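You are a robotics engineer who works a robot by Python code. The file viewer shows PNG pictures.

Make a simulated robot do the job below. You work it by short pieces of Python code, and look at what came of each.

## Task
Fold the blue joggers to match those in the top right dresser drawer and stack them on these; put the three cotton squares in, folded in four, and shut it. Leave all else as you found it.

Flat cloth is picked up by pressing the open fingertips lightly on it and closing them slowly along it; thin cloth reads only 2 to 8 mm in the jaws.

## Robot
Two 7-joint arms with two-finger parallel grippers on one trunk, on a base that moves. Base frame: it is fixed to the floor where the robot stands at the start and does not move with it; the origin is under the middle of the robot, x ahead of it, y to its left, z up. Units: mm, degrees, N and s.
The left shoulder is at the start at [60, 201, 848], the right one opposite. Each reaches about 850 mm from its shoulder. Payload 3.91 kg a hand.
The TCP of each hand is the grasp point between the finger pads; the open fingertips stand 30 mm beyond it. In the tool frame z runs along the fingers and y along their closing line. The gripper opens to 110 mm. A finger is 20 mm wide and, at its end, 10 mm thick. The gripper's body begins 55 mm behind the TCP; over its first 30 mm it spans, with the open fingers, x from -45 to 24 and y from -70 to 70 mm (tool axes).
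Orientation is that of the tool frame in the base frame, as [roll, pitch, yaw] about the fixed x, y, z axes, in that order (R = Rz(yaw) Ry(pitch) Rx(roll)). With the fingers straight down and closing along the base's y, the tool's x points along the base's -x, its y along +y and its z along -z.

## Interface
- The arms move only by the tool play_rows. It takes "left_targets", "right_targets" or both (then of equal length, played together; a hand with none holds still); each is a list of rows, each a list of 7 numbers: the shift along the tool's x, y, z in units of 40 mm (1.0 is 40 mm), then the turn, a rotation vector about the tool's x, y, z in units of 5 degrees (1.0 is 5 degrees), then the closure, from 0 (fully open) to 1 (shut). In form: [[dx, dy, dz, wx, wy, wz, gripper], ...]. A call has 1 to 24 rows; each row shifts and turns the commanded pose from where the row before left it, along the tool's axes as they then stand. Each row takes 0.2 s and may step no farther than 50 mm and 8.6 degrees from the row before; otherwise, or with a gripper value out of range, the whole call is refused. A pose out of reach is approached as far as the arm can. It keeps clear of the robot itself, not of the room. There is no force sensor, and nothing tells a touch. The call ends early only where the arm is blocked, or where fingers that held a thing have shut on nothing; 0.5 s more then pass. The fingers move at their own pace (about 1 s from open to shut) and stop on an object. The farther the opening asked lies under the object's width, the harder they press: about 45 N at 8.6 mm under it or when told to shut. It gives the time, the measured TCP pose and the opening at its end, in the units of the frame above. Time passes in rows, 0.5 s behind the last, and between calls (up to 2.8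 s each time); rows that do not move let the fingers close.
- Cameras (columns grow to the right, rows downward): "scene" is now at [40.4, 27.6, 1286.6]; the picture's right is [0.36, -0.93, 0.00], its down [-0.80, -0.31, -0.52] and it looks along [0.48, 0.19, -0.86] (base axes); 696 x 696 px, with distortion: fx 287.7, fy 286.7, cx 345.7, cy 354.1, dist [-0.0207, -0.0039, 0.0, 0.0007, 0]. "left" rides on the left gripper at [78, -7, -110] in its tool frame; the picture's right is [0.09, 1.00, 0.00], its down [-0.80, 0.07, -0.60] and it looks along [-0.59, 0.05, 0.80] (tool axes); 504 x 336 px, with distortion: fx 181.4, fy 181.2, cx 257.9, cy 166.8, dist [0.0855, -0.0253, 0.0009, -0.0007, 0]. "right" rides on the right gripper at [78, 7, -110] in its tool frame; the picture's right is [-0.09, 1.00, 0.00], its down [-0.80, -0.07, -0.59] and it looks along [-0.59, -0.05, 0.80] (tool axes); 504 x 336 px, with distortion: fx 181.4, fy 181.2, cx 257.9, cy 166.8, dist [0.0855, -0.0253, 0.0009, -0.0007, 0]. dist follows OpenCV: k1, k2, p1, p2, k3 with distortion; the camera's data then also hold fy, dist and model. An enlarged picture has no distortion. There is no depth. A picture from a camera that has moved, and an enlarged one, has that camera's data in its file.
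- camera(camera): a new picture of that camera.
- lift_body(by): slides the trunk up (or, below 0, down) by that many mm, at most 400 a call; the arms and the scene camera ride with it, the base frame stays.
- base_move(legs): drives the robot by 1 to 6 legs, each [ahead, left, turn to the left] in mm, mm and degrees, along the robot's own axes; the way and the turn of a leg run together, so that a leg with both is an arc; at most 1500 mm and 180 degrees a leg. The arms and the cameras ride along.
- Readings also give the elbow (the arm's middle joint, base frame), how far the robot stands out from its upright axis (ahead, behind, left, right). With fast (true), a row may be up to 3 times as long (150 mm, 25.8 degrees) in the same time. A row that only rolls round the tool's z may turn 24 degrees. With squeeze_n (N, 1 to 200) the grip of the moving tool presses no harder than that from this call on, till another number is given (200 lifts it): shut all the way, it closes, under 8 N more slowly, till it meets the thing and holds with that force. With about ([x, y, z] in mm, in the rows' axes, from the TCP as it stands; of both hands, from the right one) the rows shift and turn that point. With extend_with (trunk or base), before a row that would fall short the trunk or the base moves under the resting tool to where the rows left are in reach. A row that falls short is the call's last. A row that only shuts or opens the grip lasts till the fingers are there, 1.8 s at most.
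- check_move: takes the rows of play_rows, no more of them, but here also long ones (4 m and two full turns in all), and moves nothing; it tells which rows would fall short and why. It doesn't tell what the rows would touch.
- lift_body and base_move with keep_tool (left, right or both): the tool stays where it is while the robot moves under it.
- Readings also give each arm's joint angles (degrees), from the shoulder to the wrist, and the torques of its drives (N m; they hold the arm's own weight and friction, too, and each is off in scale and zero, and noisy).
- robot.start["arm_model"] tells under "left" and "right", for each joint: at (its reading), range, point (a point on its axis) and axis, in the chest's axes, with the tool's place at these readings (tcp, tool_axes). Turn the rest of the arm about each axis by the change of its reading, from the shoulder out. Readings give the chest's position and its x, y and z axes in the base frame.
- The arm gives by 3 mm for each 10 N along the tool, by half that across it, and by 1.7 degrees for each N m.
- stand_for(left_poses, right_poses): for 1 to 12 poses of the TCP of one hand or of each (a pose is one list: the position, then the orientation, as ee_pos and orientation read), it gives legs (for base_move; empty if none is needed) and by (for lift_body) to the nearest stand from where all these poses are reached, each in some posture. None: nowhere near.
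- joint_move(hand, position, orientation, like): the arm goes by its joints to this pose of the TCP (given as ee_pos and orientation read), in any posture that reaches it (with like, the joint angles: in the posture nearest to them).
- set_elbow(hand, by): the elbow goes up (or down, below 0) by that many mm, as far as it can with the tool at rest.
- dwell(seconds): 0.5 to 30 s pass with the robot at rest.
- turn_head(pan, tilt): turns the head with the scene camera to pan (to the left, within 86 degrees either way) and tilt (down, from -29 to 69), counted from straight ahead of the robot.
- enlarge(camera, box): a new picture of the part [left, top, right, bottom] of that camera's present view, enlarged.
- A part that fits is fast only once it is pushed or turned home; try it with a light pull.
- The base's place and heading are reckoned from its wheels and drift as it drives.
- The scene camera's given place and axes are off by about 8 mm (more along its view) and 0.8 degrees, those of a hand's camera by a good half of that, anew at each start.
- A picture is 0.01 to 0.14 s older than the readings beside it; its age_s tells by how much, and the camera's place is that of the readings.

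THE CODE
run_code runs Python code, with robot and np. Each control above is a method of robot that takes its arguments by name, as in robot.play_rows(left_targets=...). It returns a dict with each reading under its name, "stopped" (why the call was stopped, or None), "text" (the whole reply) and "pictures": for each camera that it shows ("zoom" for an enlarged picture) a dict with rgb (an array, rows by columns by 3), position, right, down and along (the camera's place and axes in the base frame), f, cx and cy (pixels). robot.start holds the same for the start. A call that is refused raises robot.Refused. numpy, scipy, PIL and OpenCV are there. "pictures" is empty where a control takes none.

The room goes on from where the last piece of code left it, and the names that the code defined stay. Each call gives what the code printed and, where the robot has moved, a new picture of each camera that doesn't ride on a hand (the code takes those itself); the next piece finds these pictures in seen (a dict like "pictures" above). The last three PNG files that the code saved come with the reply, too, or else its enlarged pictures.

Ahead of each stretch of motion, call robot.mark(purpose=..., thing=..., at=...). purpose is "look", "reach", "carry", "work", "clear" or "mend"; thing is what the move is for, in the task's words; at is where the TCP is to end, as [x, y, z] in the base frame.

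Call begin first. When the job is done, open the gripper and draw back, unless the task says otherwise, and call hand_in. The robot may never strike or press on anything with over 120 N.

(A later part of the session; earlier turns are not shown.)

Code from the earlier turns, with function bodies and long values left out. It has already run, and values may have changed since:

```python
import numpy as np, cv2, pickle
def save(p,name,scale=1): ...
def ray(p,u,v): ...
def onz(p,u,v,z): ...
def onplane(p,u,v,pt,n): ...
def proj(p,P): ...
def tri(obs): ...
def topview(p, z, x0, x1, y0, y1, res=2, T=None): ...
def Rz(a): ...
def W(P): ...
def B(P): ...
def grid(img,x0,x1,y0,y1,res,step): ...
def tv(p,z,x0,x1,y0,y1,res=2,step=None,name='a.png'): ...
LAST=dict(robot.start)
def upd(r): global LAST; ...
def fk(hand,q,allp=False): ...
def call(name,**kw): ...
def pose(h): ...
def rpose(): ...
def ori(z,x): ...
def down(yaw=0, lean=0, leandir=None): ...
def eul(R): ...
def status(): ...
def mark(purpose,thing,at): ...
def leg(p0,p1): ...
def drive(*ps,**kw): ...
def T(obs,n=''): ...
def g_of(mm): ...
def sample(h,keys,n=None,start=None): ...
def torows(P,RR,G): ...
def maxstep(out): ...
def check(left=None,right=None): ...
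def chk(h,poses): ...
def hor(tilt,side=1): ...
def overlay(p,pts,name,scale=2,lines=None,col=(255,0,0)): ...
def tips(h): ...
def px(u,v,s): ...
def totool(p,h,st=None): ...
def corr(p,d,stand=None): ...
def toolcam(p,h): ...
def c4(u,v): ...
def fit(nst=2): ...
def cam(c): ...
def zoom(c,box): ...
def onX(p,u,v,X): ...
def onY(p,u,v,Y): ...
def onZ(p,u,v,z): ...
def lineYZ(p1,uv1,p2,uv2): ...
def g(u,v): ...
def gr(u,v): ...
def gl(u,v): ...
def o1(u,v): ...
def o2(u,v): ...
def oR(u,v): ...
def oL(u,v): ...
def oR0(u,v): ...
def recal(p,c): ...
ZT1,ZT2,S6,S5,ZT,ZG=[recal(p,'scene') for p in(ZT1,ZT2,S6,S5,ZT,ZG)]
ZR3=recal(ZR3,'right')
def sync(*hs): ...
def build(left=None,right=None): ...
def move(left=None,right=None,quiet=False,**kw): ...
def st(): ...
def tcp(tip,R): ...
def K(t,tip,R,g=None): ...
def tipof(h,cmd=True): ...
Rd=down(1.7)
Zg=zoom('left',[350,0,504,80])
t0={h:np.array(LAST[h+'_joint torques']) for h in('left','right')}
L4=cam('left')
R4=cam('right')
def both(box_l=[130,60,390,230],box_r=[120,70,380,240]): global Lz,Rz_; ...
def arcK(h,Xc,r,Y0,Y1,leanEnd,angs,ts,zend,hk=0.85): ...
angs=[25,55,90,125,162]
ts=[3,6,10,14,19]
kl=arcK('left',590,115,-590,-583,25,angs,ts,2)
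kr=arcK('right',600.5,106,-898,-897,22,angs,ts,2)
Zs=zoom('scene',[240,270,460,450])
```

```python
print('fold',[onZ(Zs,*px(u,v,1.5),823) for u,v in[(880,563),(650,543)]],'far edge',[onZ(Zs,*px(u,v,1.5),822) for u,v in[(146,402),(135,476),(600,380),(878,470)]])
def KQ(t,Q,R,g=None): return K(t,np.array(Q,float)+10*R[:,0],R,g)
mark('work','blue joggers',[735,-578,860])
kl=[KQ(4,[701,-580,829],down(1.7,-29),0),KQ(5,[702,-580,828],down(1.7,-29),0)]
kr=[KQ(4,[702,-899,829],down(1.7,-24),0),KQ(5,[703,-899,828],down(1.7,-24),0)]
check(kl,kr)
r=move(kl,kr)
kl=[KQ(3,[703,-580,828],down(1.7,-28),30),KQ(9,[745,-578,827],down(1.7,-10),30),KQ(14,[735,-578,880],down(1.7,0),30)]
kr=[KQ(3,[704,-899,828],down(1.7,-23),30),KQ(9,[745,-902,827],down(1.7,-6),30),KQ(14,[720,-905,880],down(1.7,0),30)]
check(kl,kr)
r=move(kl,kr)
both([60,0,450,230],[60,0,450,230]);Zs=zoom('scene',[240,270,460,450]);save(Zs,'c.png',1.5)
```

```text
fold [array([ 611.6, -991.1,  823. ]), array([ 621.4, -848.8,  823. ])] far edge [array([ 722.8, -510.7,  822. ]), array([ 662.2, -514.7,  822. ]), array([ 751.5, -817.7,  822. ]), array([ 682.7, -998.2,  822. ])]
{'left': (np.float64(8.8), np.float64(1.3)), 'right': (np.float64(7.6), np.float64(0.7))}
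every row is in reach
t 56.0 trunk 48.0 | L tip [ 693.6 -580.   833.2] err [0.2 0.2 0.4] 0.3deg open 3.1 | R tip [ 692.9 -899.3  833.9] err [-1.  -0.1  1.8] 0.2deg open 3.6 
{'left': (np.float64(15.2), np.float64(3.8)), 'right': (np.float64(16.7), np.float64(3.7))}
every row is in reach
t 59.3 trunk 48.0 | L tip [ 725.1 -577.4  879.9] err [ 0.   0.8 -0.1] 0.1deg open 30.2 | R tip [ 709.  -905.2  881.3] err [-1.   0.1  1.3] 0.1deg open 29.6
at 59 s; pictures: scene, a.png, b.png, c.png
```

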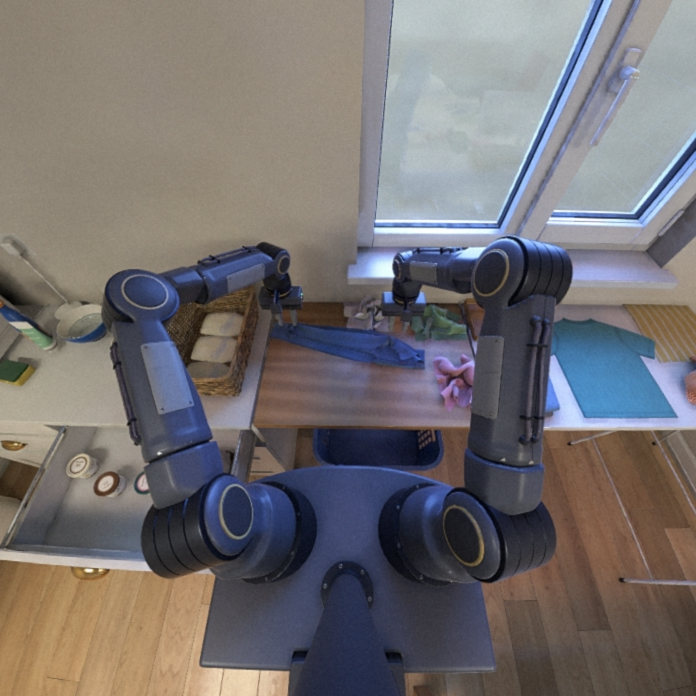

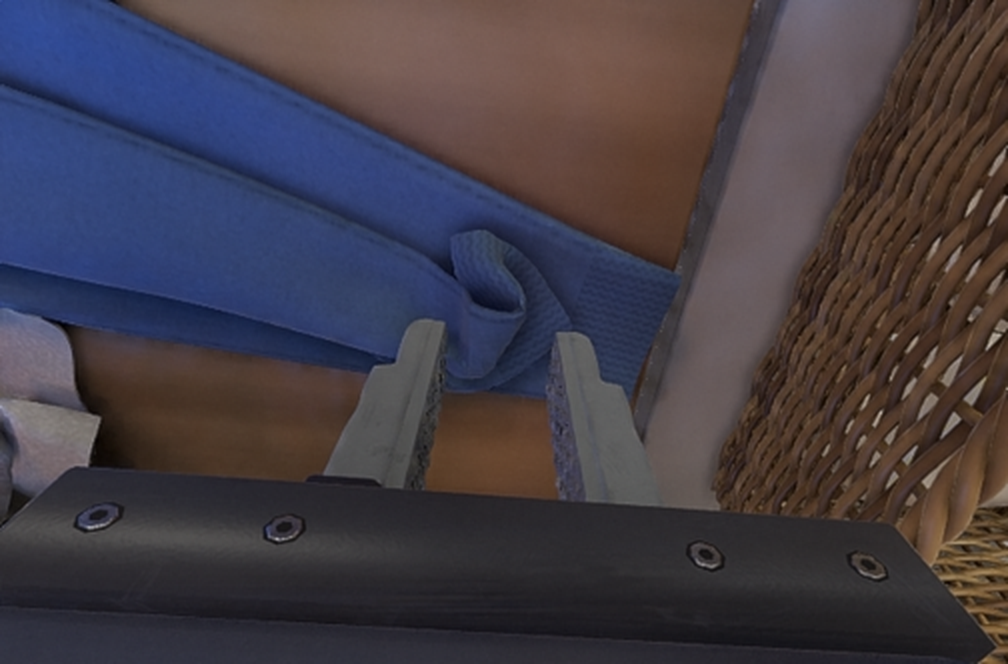

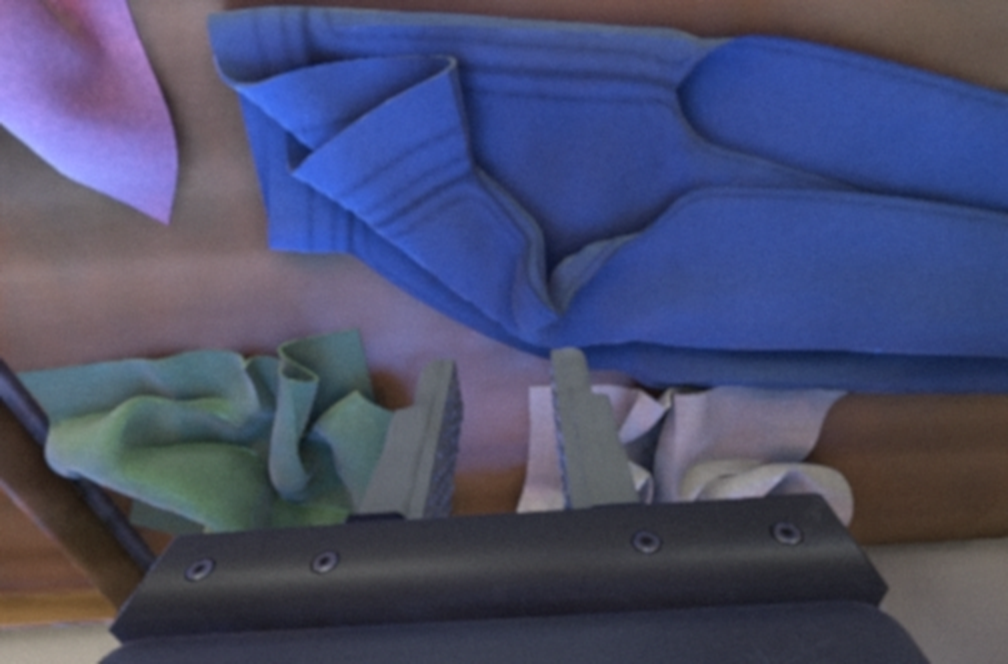

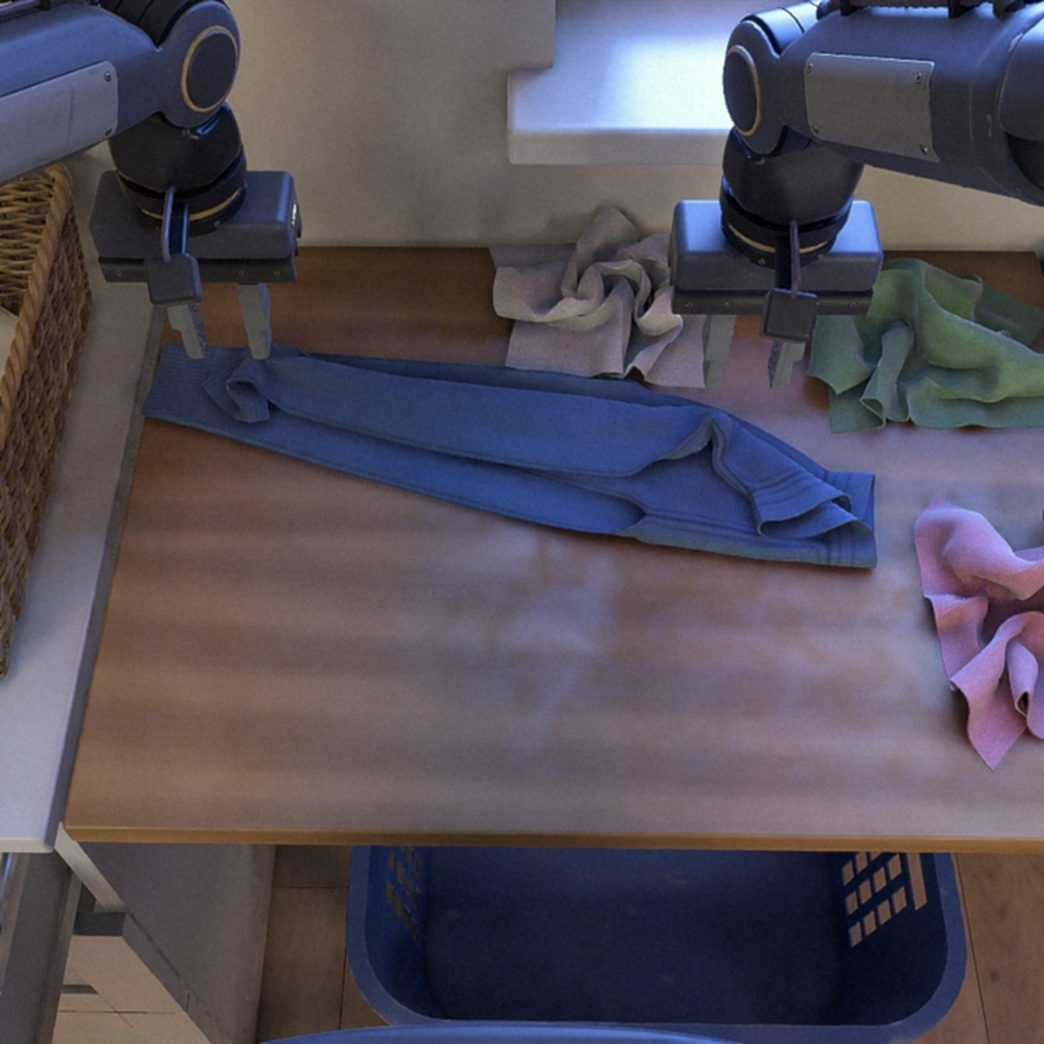

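```python
Za=zoom('scene',[335,300,451,416]);save(Za,'a.png',1.5)
Zb=zoom('right',[140,0,380,170]);save(Zb,'b.png',2)
Zc=zoom('scene',[250,290,366,406]);save(Zc,'c.png',1.5)
```

```text
at 59 s; pictures: a.png, b.png, c.png
```

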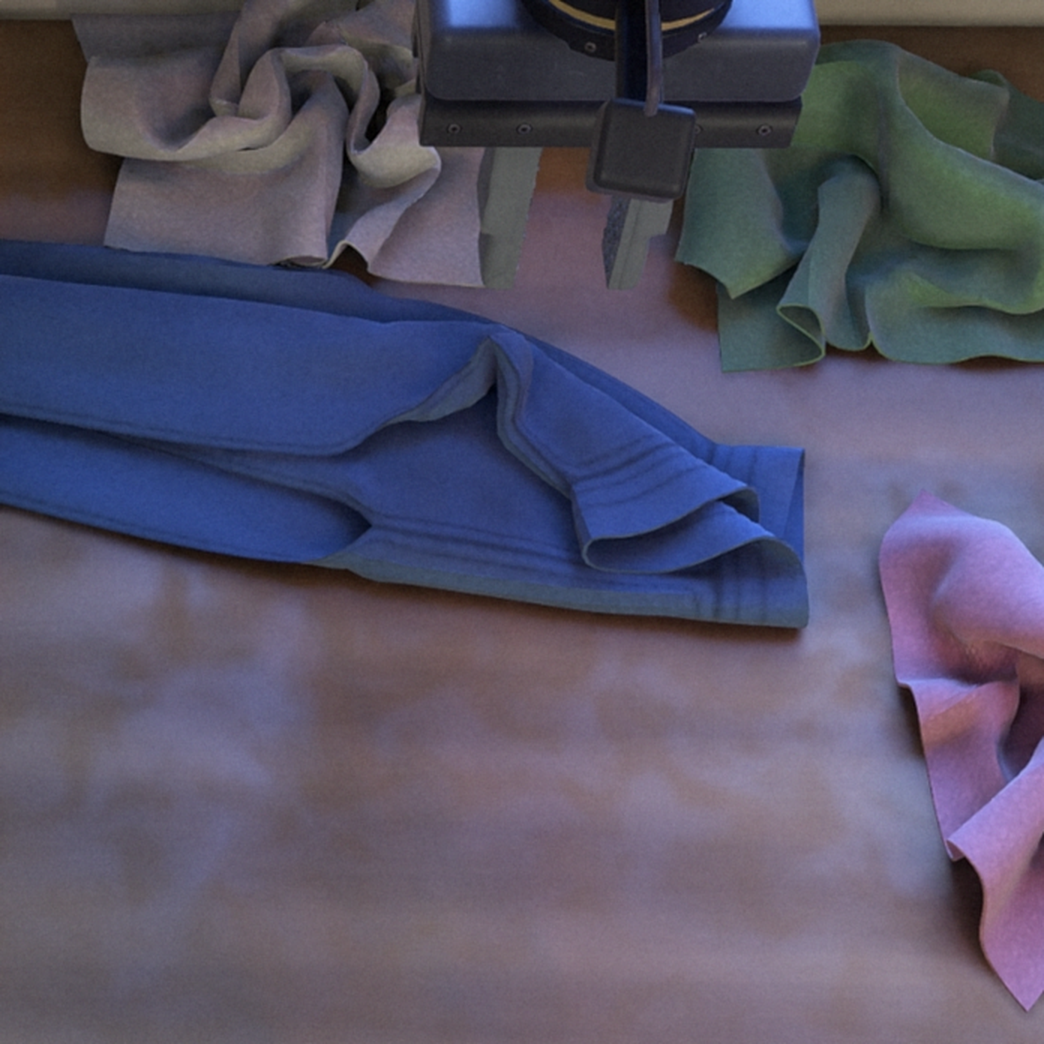

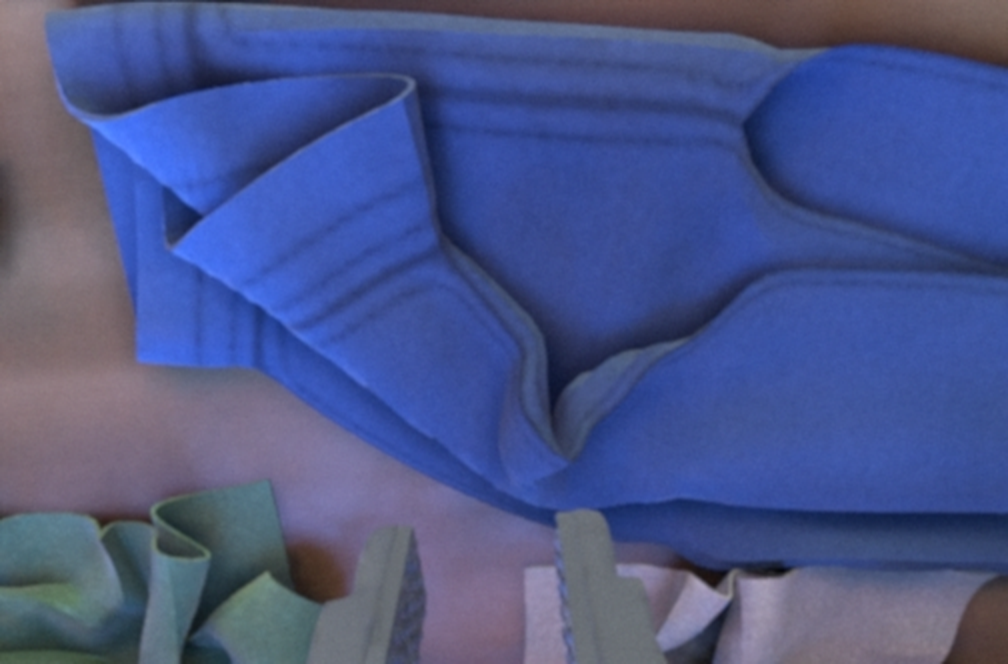

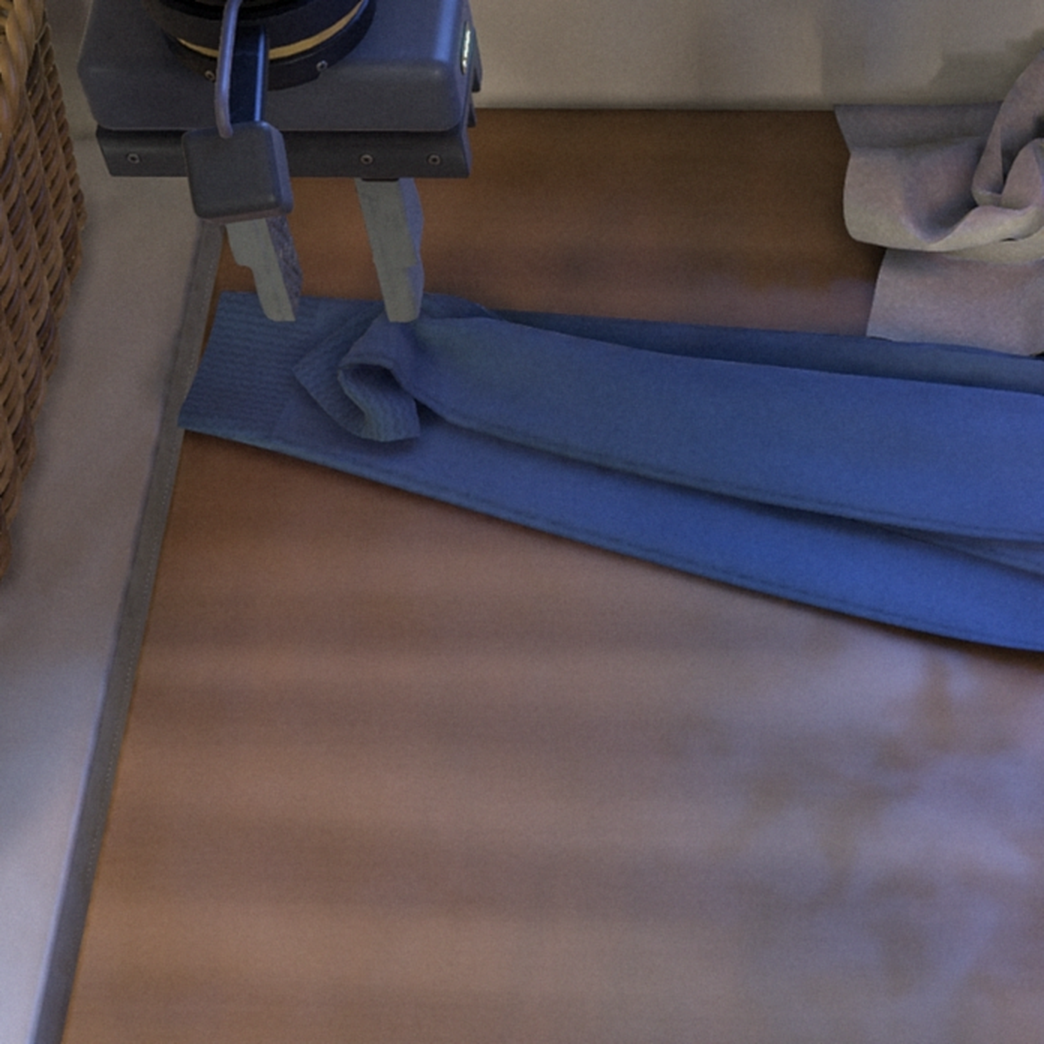

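```python
def a(u,v): return (Za,*px(u,v,1.5))
def b(u,v): return (Zb,*px(u,v,2))
T([a(586,550),b(412,82)],'Wc')
T([a(571,490),b(441,240)],'band bottom')
T([a(752,489),b(172,248)],'front fold')
T([a(805,449),b(137,361)],'far waist corner')
T([a(807,626),b(47,14)],'waist centre')
T([a(370,524),b(746,122)],'crotch')
T([a(385,427),b(693,337)],'notch in')
T([a(340,453),b(770,273)],'notch out')
T([a(492,338),b(567,458)],'pleat top')
T([a(721,371),b(270,481)],'green corner')
def c(u,v): return (Zc,*px(u,v,1.5))
def l(u,v): return (Lz,*px(u,v,2))
T([c(293,371),l(570,330)],'cuff corner A')
T([c(418,435),l(451,237)],'cuff corner B?')
T([c(179,424),l(680,272)],'bottom cuff in')
T([c(340,375),l(524,308)],'curl')
tv(Zs,826,560,820,-1050,-480,0.55,25,'a.png');
Zl=zoom('left',[215,70,315,170]);save(Zl,'b.png',2)
```

```text
Wc [ 623.7 -914.6  842.4] [0.3 0.3]
band bottom [ 652.3 -912.7  834.5] [0.2 0.2]
front fold [ 648.5 -970.7  843.5] [0.2 0.2]
far waist corner [ 674.8 -994.   829.5] [0.3 0.3]
waist centre [ 607.1 -988.3  826.3] [0.4 0.4]
crotch [ 635.5 -846.1  835.5] [0.6 0.6]
notch in [ 678.9 -852.3  829.8] [0.4 0.4]
notch out [ 664.9 -836.5  833.7] [0.4 0.4]
pleat top [ 696.1 -886.   859.1] [0.3 0.3]
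green corner [ 712.4 -970.8  822. ] [0.1 0.1]
cuff corner A [ 737.  -548.2  825.2] [0.9 0.9]
cuff corner B? [ 706.4 -597.6  829.8] [0.4 0.4]
bottom cuff in [ 708.6 -513.2  828.8] [1.1 1.1]
curl [ 724.7 -569.3  839.4] [0.6 0.6]
at 59 s; pictures: a.png, b.png
```

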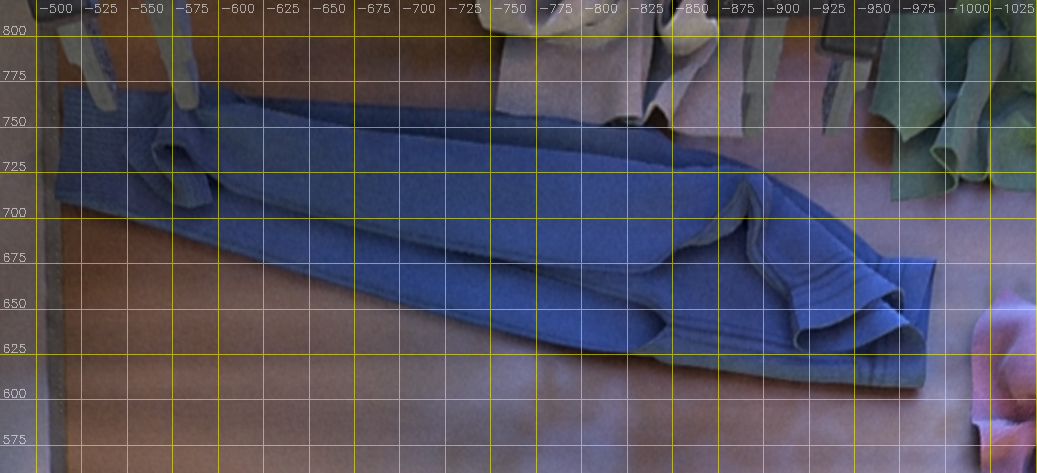

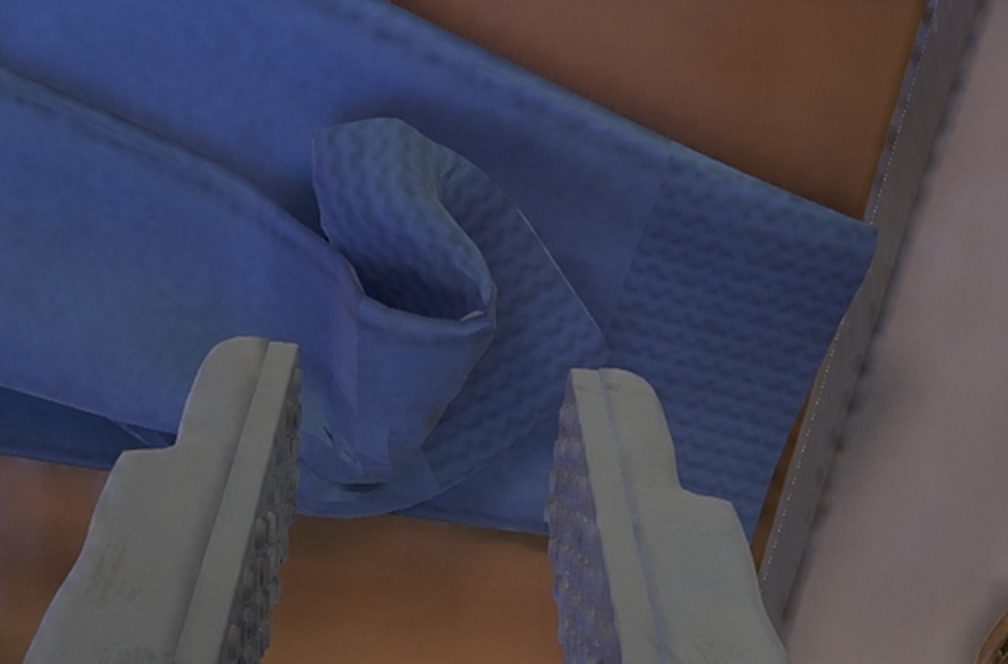

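```python
mark('mend','blue joggers',[684,-864,895])
Rr=down(-63);Rl=down(1.7)
kl=[K(10,[706,-582,852],Rl,40)];kr=[K(10,[684,-865,866],Rr,30)]
check(kl,kr)
r=move(kl,kr)
both([170,70,350,200],[150,60,350,200])
Lz1,Rz1=Lz,Rz_
Za2=zoom('scene',[335,300,451,416]);save(Za2,'c.png',1.5)
```

```text
{'left': (np.float64(4.5), np.float64(0.0)), 'right': (np.float64(6.5), np.float64(8.5))}
every row is in reach
t 61.6 trunk 48.0 | L tip [ 706.8 -581.4  852.1] err [0.9 0.6 0.1] 0.2deg open 39.0 | R tip [ 683.2 -865.   867.4] err [-0.7  0.2  1.4] 0.3deg open 29.6
at 62 s; pictures: scene, a.png, b.png, c.png
```

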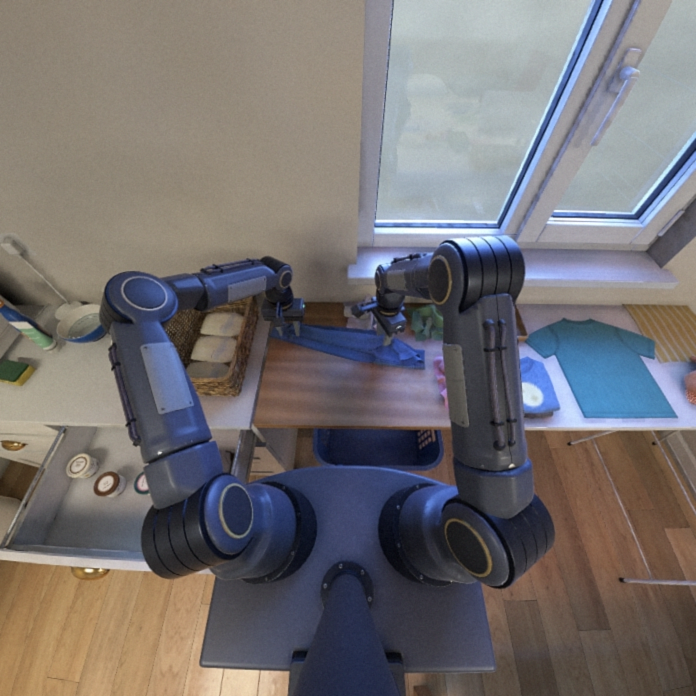

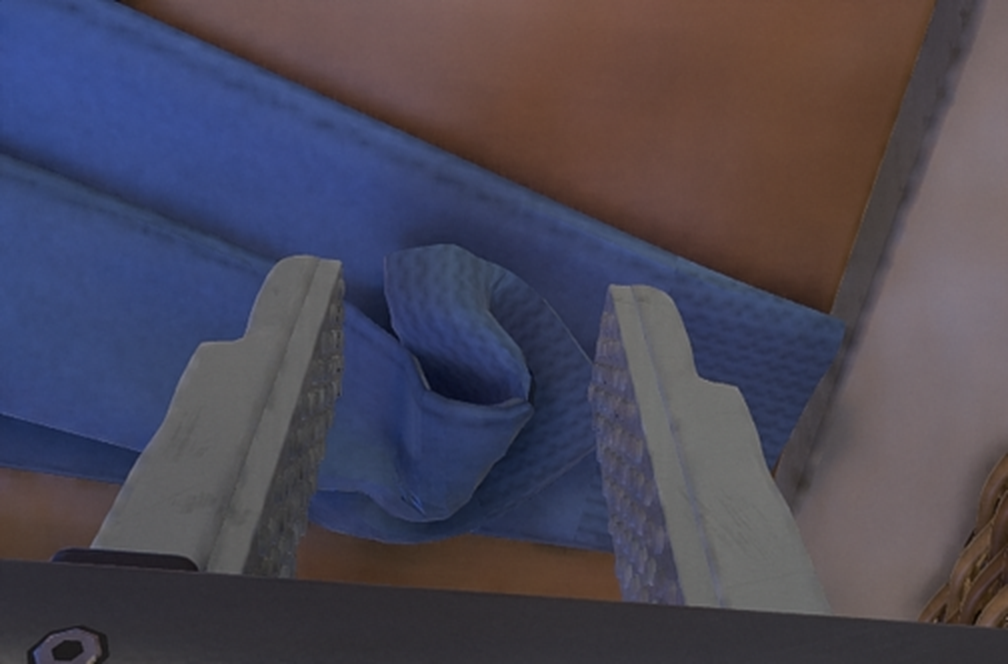

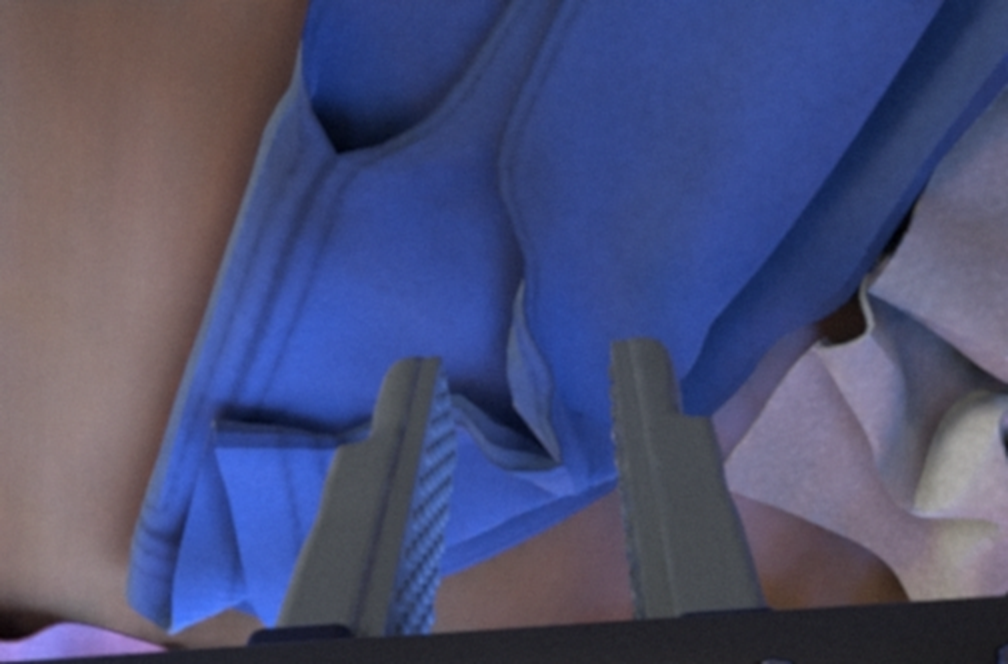

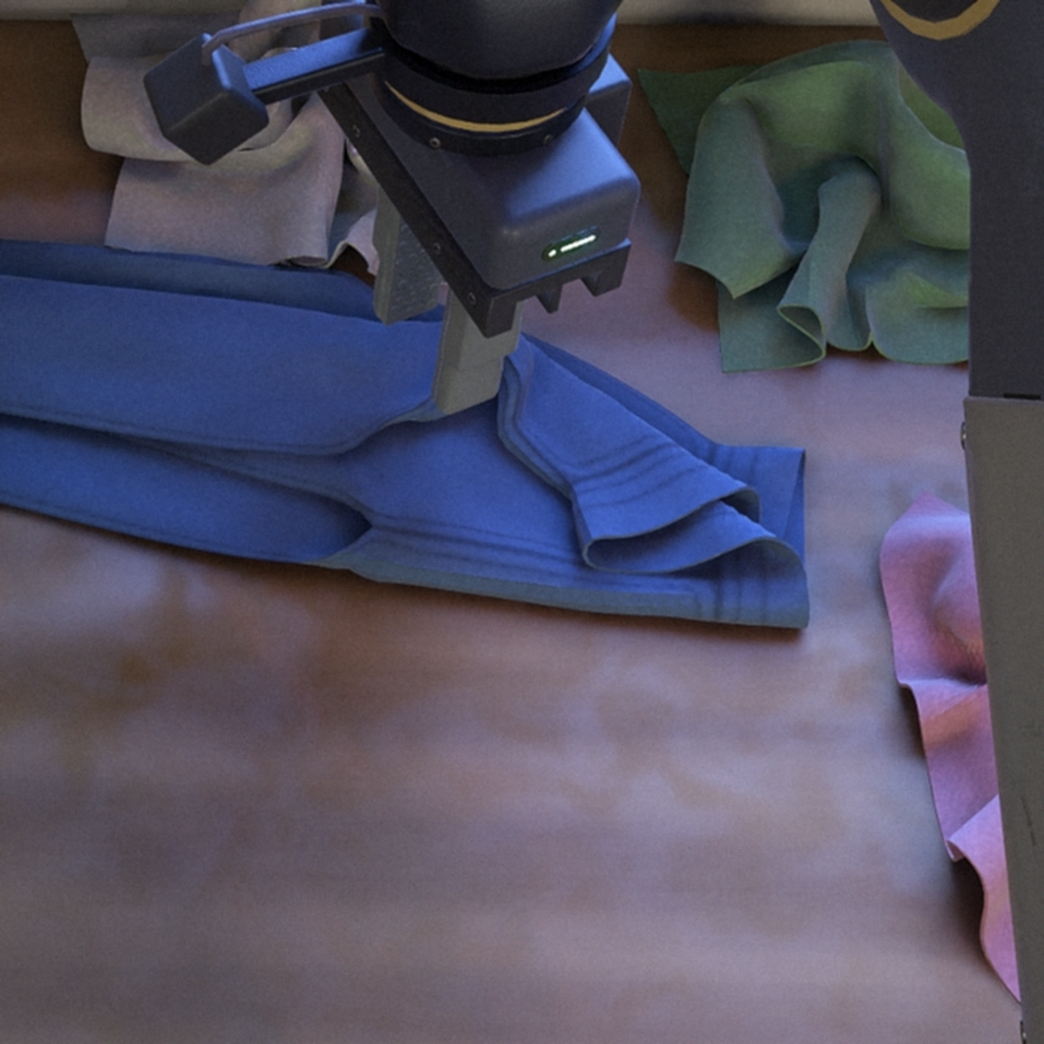

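```python
def b1(u,v): return (Rz1,*px(u,v,2))
T([a(586,550),b(412,82),b1(215,425)],'Wc')
T([a(370,524),b(746,122),b1(338,152)],'crotch')
T([a(385,427),b(693,337),b1(524,278)],'notch in')
T([a(340,453),b(770,273),b1(500,180)],'notch out')
T([a(492,338),b(567,458),b1(560,464)],'pleat top')
T([a(445,387),b(615,392),b1(547,385)],'edge mid')
T([a(807,626),b(47,14),b1(127,598)],'waist centre')
def l1(u,v): return (Lz1,*px(u,v,2))
def l0(u,v): return (Zl,*px(u,v,2))
T([c(418,435),l1(385,258),l0(314,135)],'front bulge')
T([c(362,435),l1(462,248),l0(410,125)],'outer corner')
T([c(340,378),l1(530,400),l0(492,316)],'curl')
T([c(403,388),l1(424,385),l0(360,295)],'rib start')
T([c(179,424),l1(845,321),l0(878,232)],'bottom cuff in')
def foot(tip,R,op):
    out=[]
    for s in(-1,1):
        out.append([np.array(tip)+R@np.array([x,s*y,0]) for x,y in[(-10,op/2),(10,op/2),(10,op/2+10),(-10,op/2+10),(-10,op/2)]])
    return out
overlay(Rz1,[],'b.png',2,foot([683,-864,830],Rr,28))
overlay(Lz1,[],'a.png',2,foot([707,-582,828],Rl,40))
```

```text
Wc [ 623.7 -914.4  841.1] [0.9 0.  0.9]
crotch [ 635.3 -846.   835.6] [0.6 0.7 0.4]
notch in [ 676.6 -853.8  836.1] [2.8 0.5 2.4]
notch out [ 664.8 -837.6  835.7] [1.6 0.5 2. ]
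pleat top [ 697.6 -885.8  855.7] [1.1 0.3 1. ]
edge mid [ 688. -873.  843.] [1.6 1.3 2.2]
waist centre [ 606.7 -987.9  829.6] [1.6 1.  1.7]
front bulge [ 706.3 -597.6  829.8] [0.3 0.4 0.3]
outer corner [ 698.9 -583.3  840.7] [3.  1.9 2.1]
curl [ 727.3 -568.8  835.2] [1.4 0.9 0.5]
rib start [ 730.2 -588.9  827.2] [1.3 1.4 0.3]
bottom cuff in [ 710.6 -511.9  825.3] [1.2 1.3 0.4]
at 62 s; pictures: b.png, a.png
```

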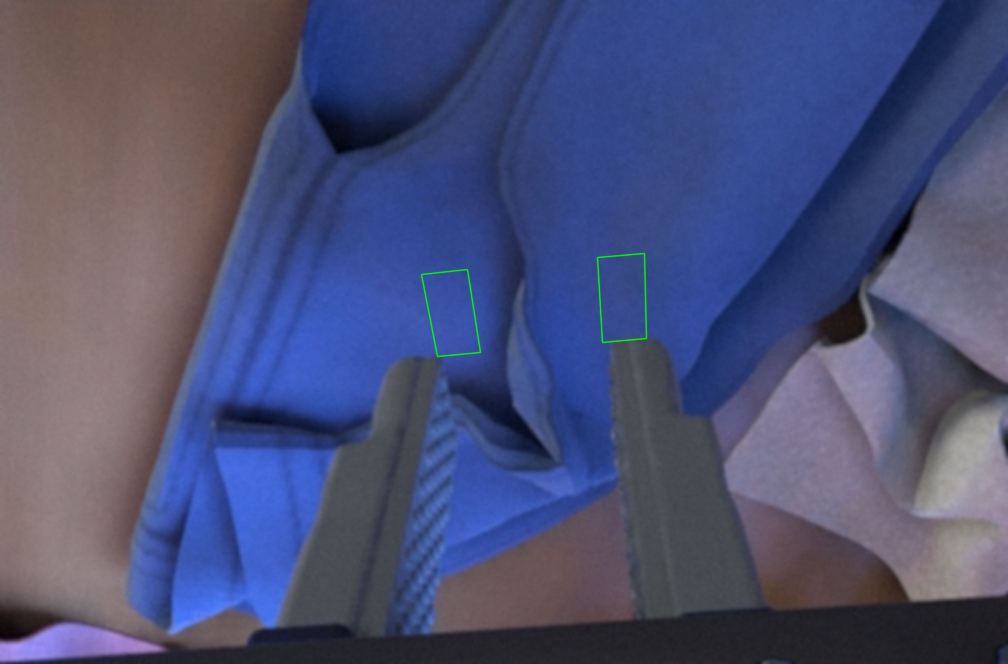

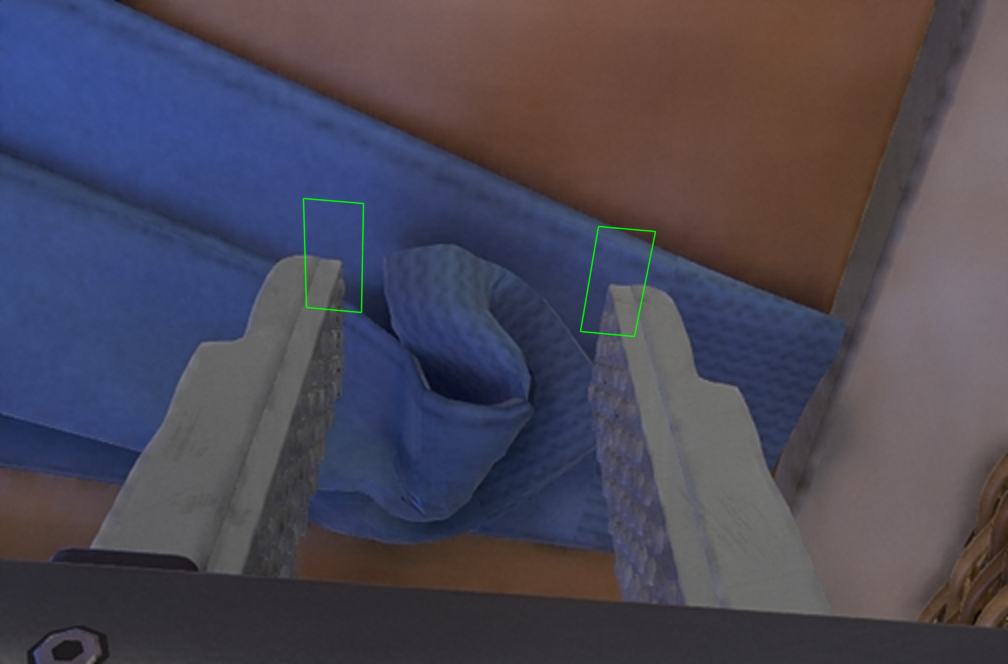

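```python
mark('mend','blue joggers',[688,-861,860])
r=move([K(4,[705,-582,827],Rl,40)],[K(4,[683,-864,830.5],Rr,30)])
r=move([K(4,[705,-582,827],Rl,10),K(5,[705,-582,827],Rl,0),K(7,[705,-582,827],Rl,0)],[K(3,[688,-861.5,830.5],Rr,10),K(4,[690,-860.5,830.5],Rr,0),K(7,[690,-860.5,830.5],Rr,0)])
both([170,70,350,200],[150,60,350,200])
```

```text
t 63.0 trunk 48.0 | L tip [ 705.  -581.   826.9] err [ 0.1  1.  -0.1] 0.2deg open 39.0 | R tip [ 682.3 -863.5  831.6] err [-0.6  0.6  1.1] 0.3deg open 29.6 
t 69.5 trunk 48.0 | L tip [ 705.3 -581.4  827.2] err [0.3 0.6 0.2] 0.2deg open 2.9 | R tip [ 689.5 -860.4  831.6] err [-0.6  0.1  1.1] 0.3deg open 2.3
at 70 s; pictures: scene, a.png, b.png
```

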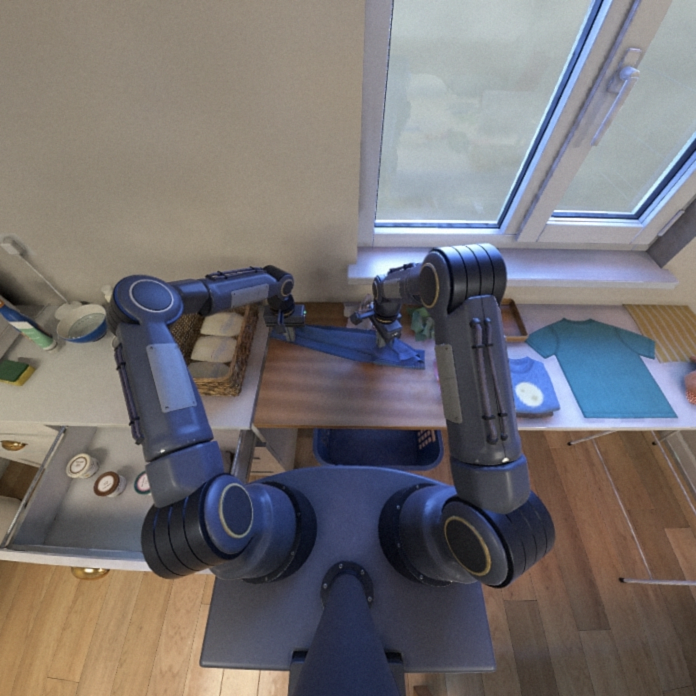

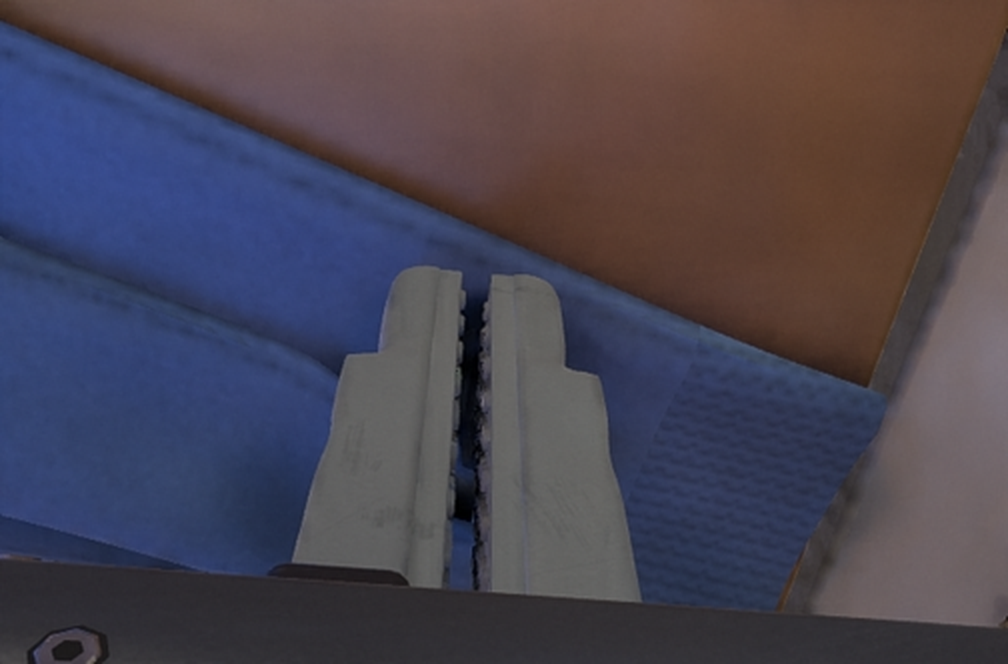

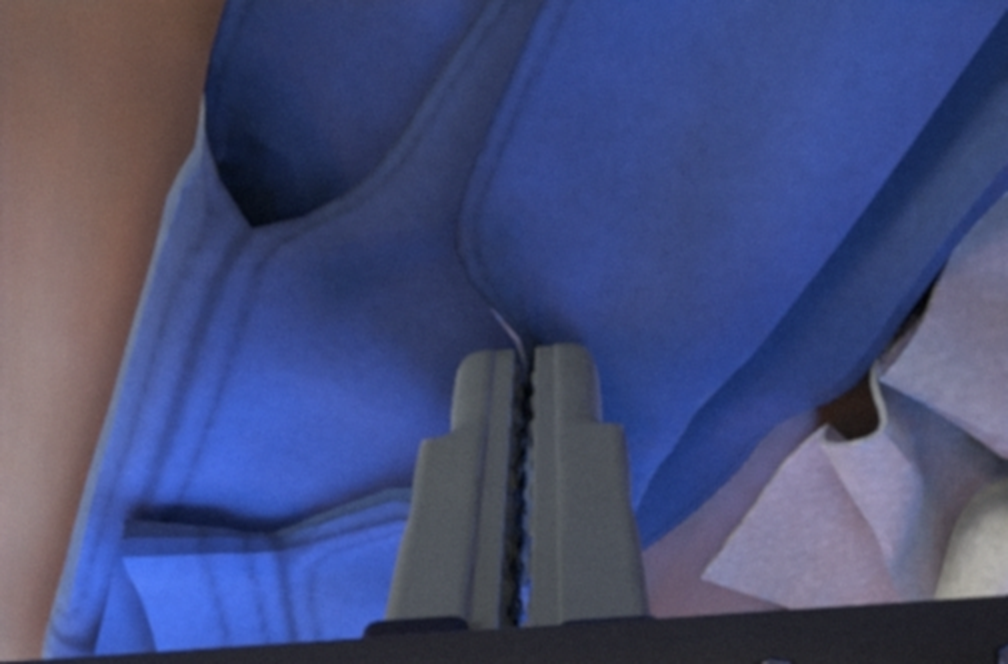

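```python
mark('mend','blue joggers',[712,-540,950])
kl=[K(4,[710,-574,865],down(-15)),K(14,[712,-540,920],down(-88))]
kr=[K(4,[680,-861,868],down(-68)),K(14,[635,-862,942],down(-88))]
check(kl,kr)
r=move(kl,kr)
both([60,0,450,230],[60,0,450,230]);Zs=zoom('scene',[240,250,460,430]);save(Zs,'c.png',1.5)
```

```text
{'left': (np.float64(11.6), np.float64(9.2)), 'right': (np.float64(11.4), np.float64(2.5))}
every row is in reach
Traceback (most recent call last):
  File "code40", line 5, in <module>
    r=move(kl,kr)
  File "code30", line 16, in move
    assert all(a<=lim[0] and b<=lim[1] for a,b in ms.values()),ms
           ~~~^^^^^^^^^^^^^^^^^^^^^^^^^^^^^^^^^^^^^^^^^^^^^^^^
AssertionError: {'left': (np.float64(11.6), np.float64(9.2)), 'right': (np.float64(11.4), np.float64(2.5))}
at 70 s; pictures: scene
```

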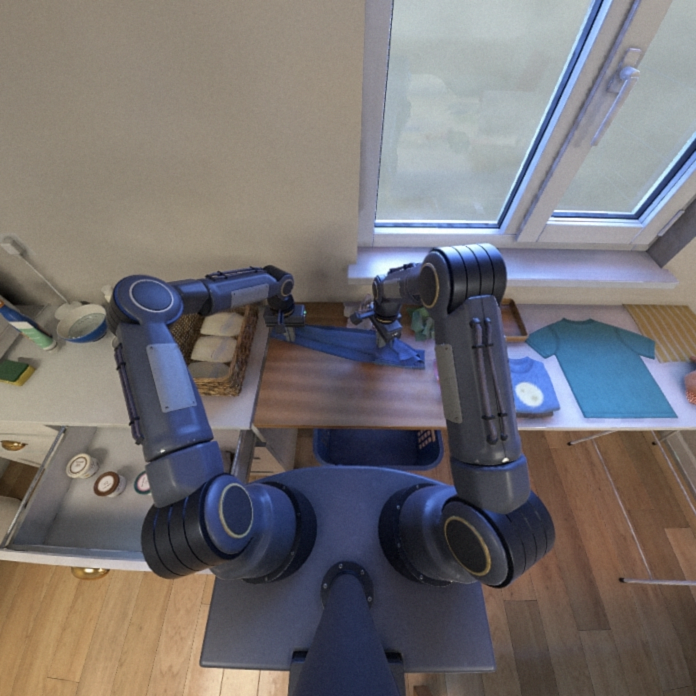

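```python
kl=[K(4,[710,-574,865],down(-15)),K(16,[712,-540,920],down(-88))]
kr=[K(4,[680,-861,868],down(-68)),K(16,[635,-862,942],down(-88))]
r=move(kl,kr)
both([60,0,450,230],[60,0,450,230]);Zs=zoom('scene',[240,250,460,430]);save(Zs,'c.png',1.5)
```

```text
t 73.2 trunk 48.0 | L tip [ 712.8 -538.3  920. ] err [0.8 1.8 0. ] 0.2deg open 2.6 | R tip [ 634.  -861.1  943.3] err [-1.   0.9  1.3] 0.2deg open 2.3
at 74 s; pictures: scene, a.png, b.png, c.png
```

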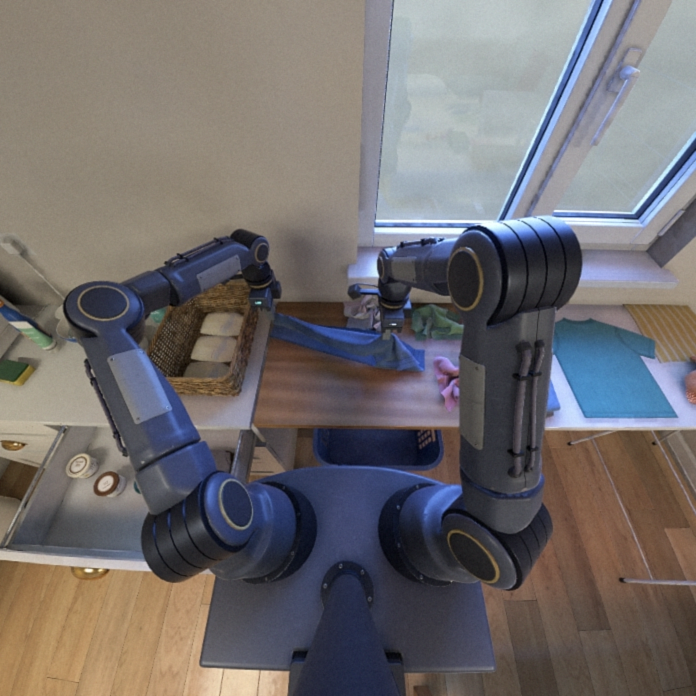

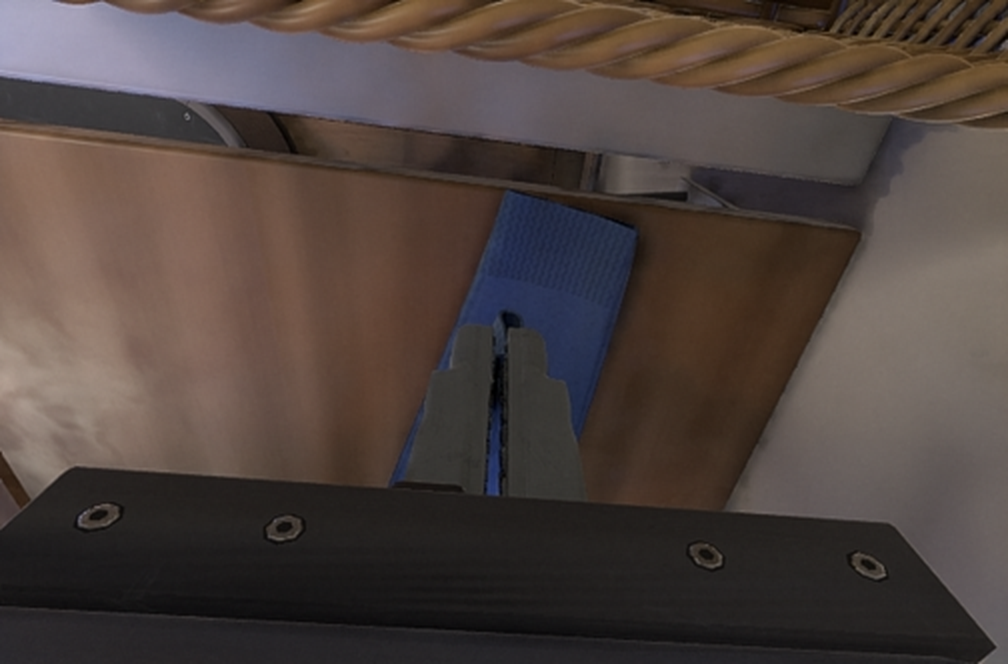

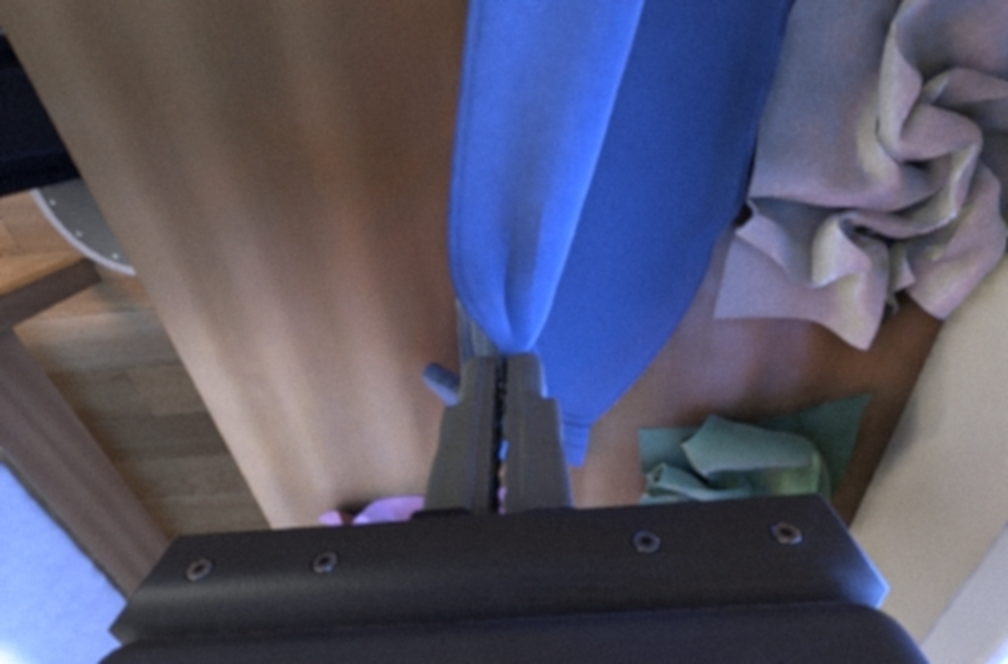

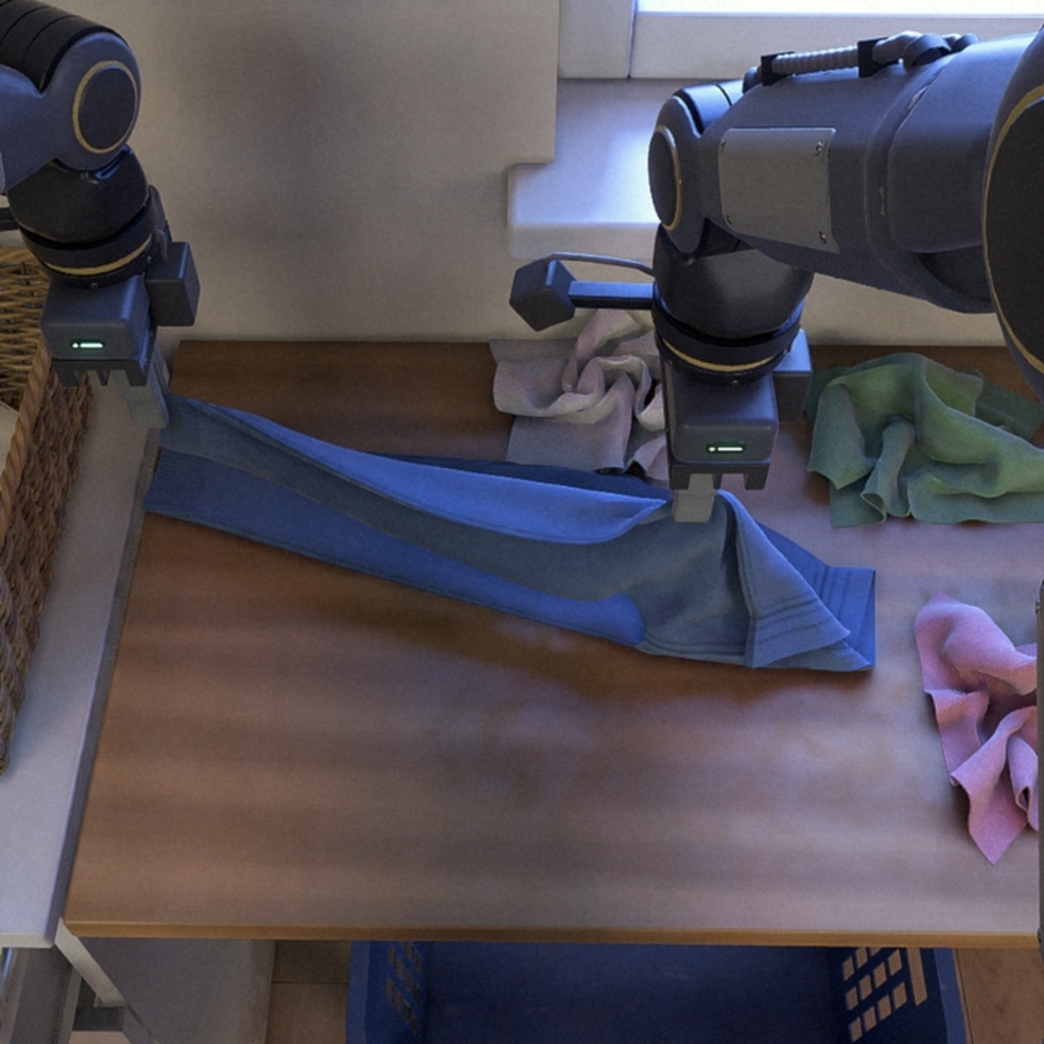

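```python
print([onZ(Zs,*px(u,v,1.5),823) for u,v in[(146,510),(640,648),(874,668),(874,570)]],[onZ(Lz,*px(u,v,2),824) for u,v in[(508,190),(636,230)]])
print([onZ(Rz_,*px(u,v,2),823) for u,v in[(790,10),(748,195),(720,235),(690,300),(587,465)]])
mark('mend','blue joggers',[742,-522,900])
kl=[K(4,[718,-524,905],down(-88)),K(10,[742,-522,878],down(-88,10,180))]
kr=[K(4,[645,-863,938],down(-90)),K(10,[690,-863,893],down(-92,10,180))]
check(kl,kr)
r=move(kl,kr)
both([60,0,450,230],[60,0,450,230]);Zs=zoom('scene',[240,250,460,430]);save(Zs,'c.png',1.5)
```

```text
[array([ 711.4, -512.5,  823. ]), array([ 614.1, -842.1,  823. ]), array([ 604.5, -986.4,  823. ]), array([ 678.4, -994.8,  823. ])] [array([ 711.1, -511.2,  824. ]), array([ 767.9, -519.1,  824. ])]
[array([ 752.2, -768. ,  823. ]), array([ 750.2, -835.2,  823. ]), array([ 740.2, -852.9,  823. ]), array([ 730.3, -885.9,  823. ]), array([ 677.5, -999.2,  823. ])]
{'left': (np.float64(8.4), np.float64(2.3)), 'right': (np.float64(14.7), np.float64(2.2))}
every row is in reach
t 76.3 trunk 48.0 | L tip [ 742.5 -521.3  877.7] err [ 0.6  0.6 -0.3] 0.3deg open 2.6 | R tip [ 689.2 -862.6  894.2] err [-0.9  0.4  1.3] 0.3deg open 2.3
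at 77 s; pictures: scene, a.png, b.png, c.png
```

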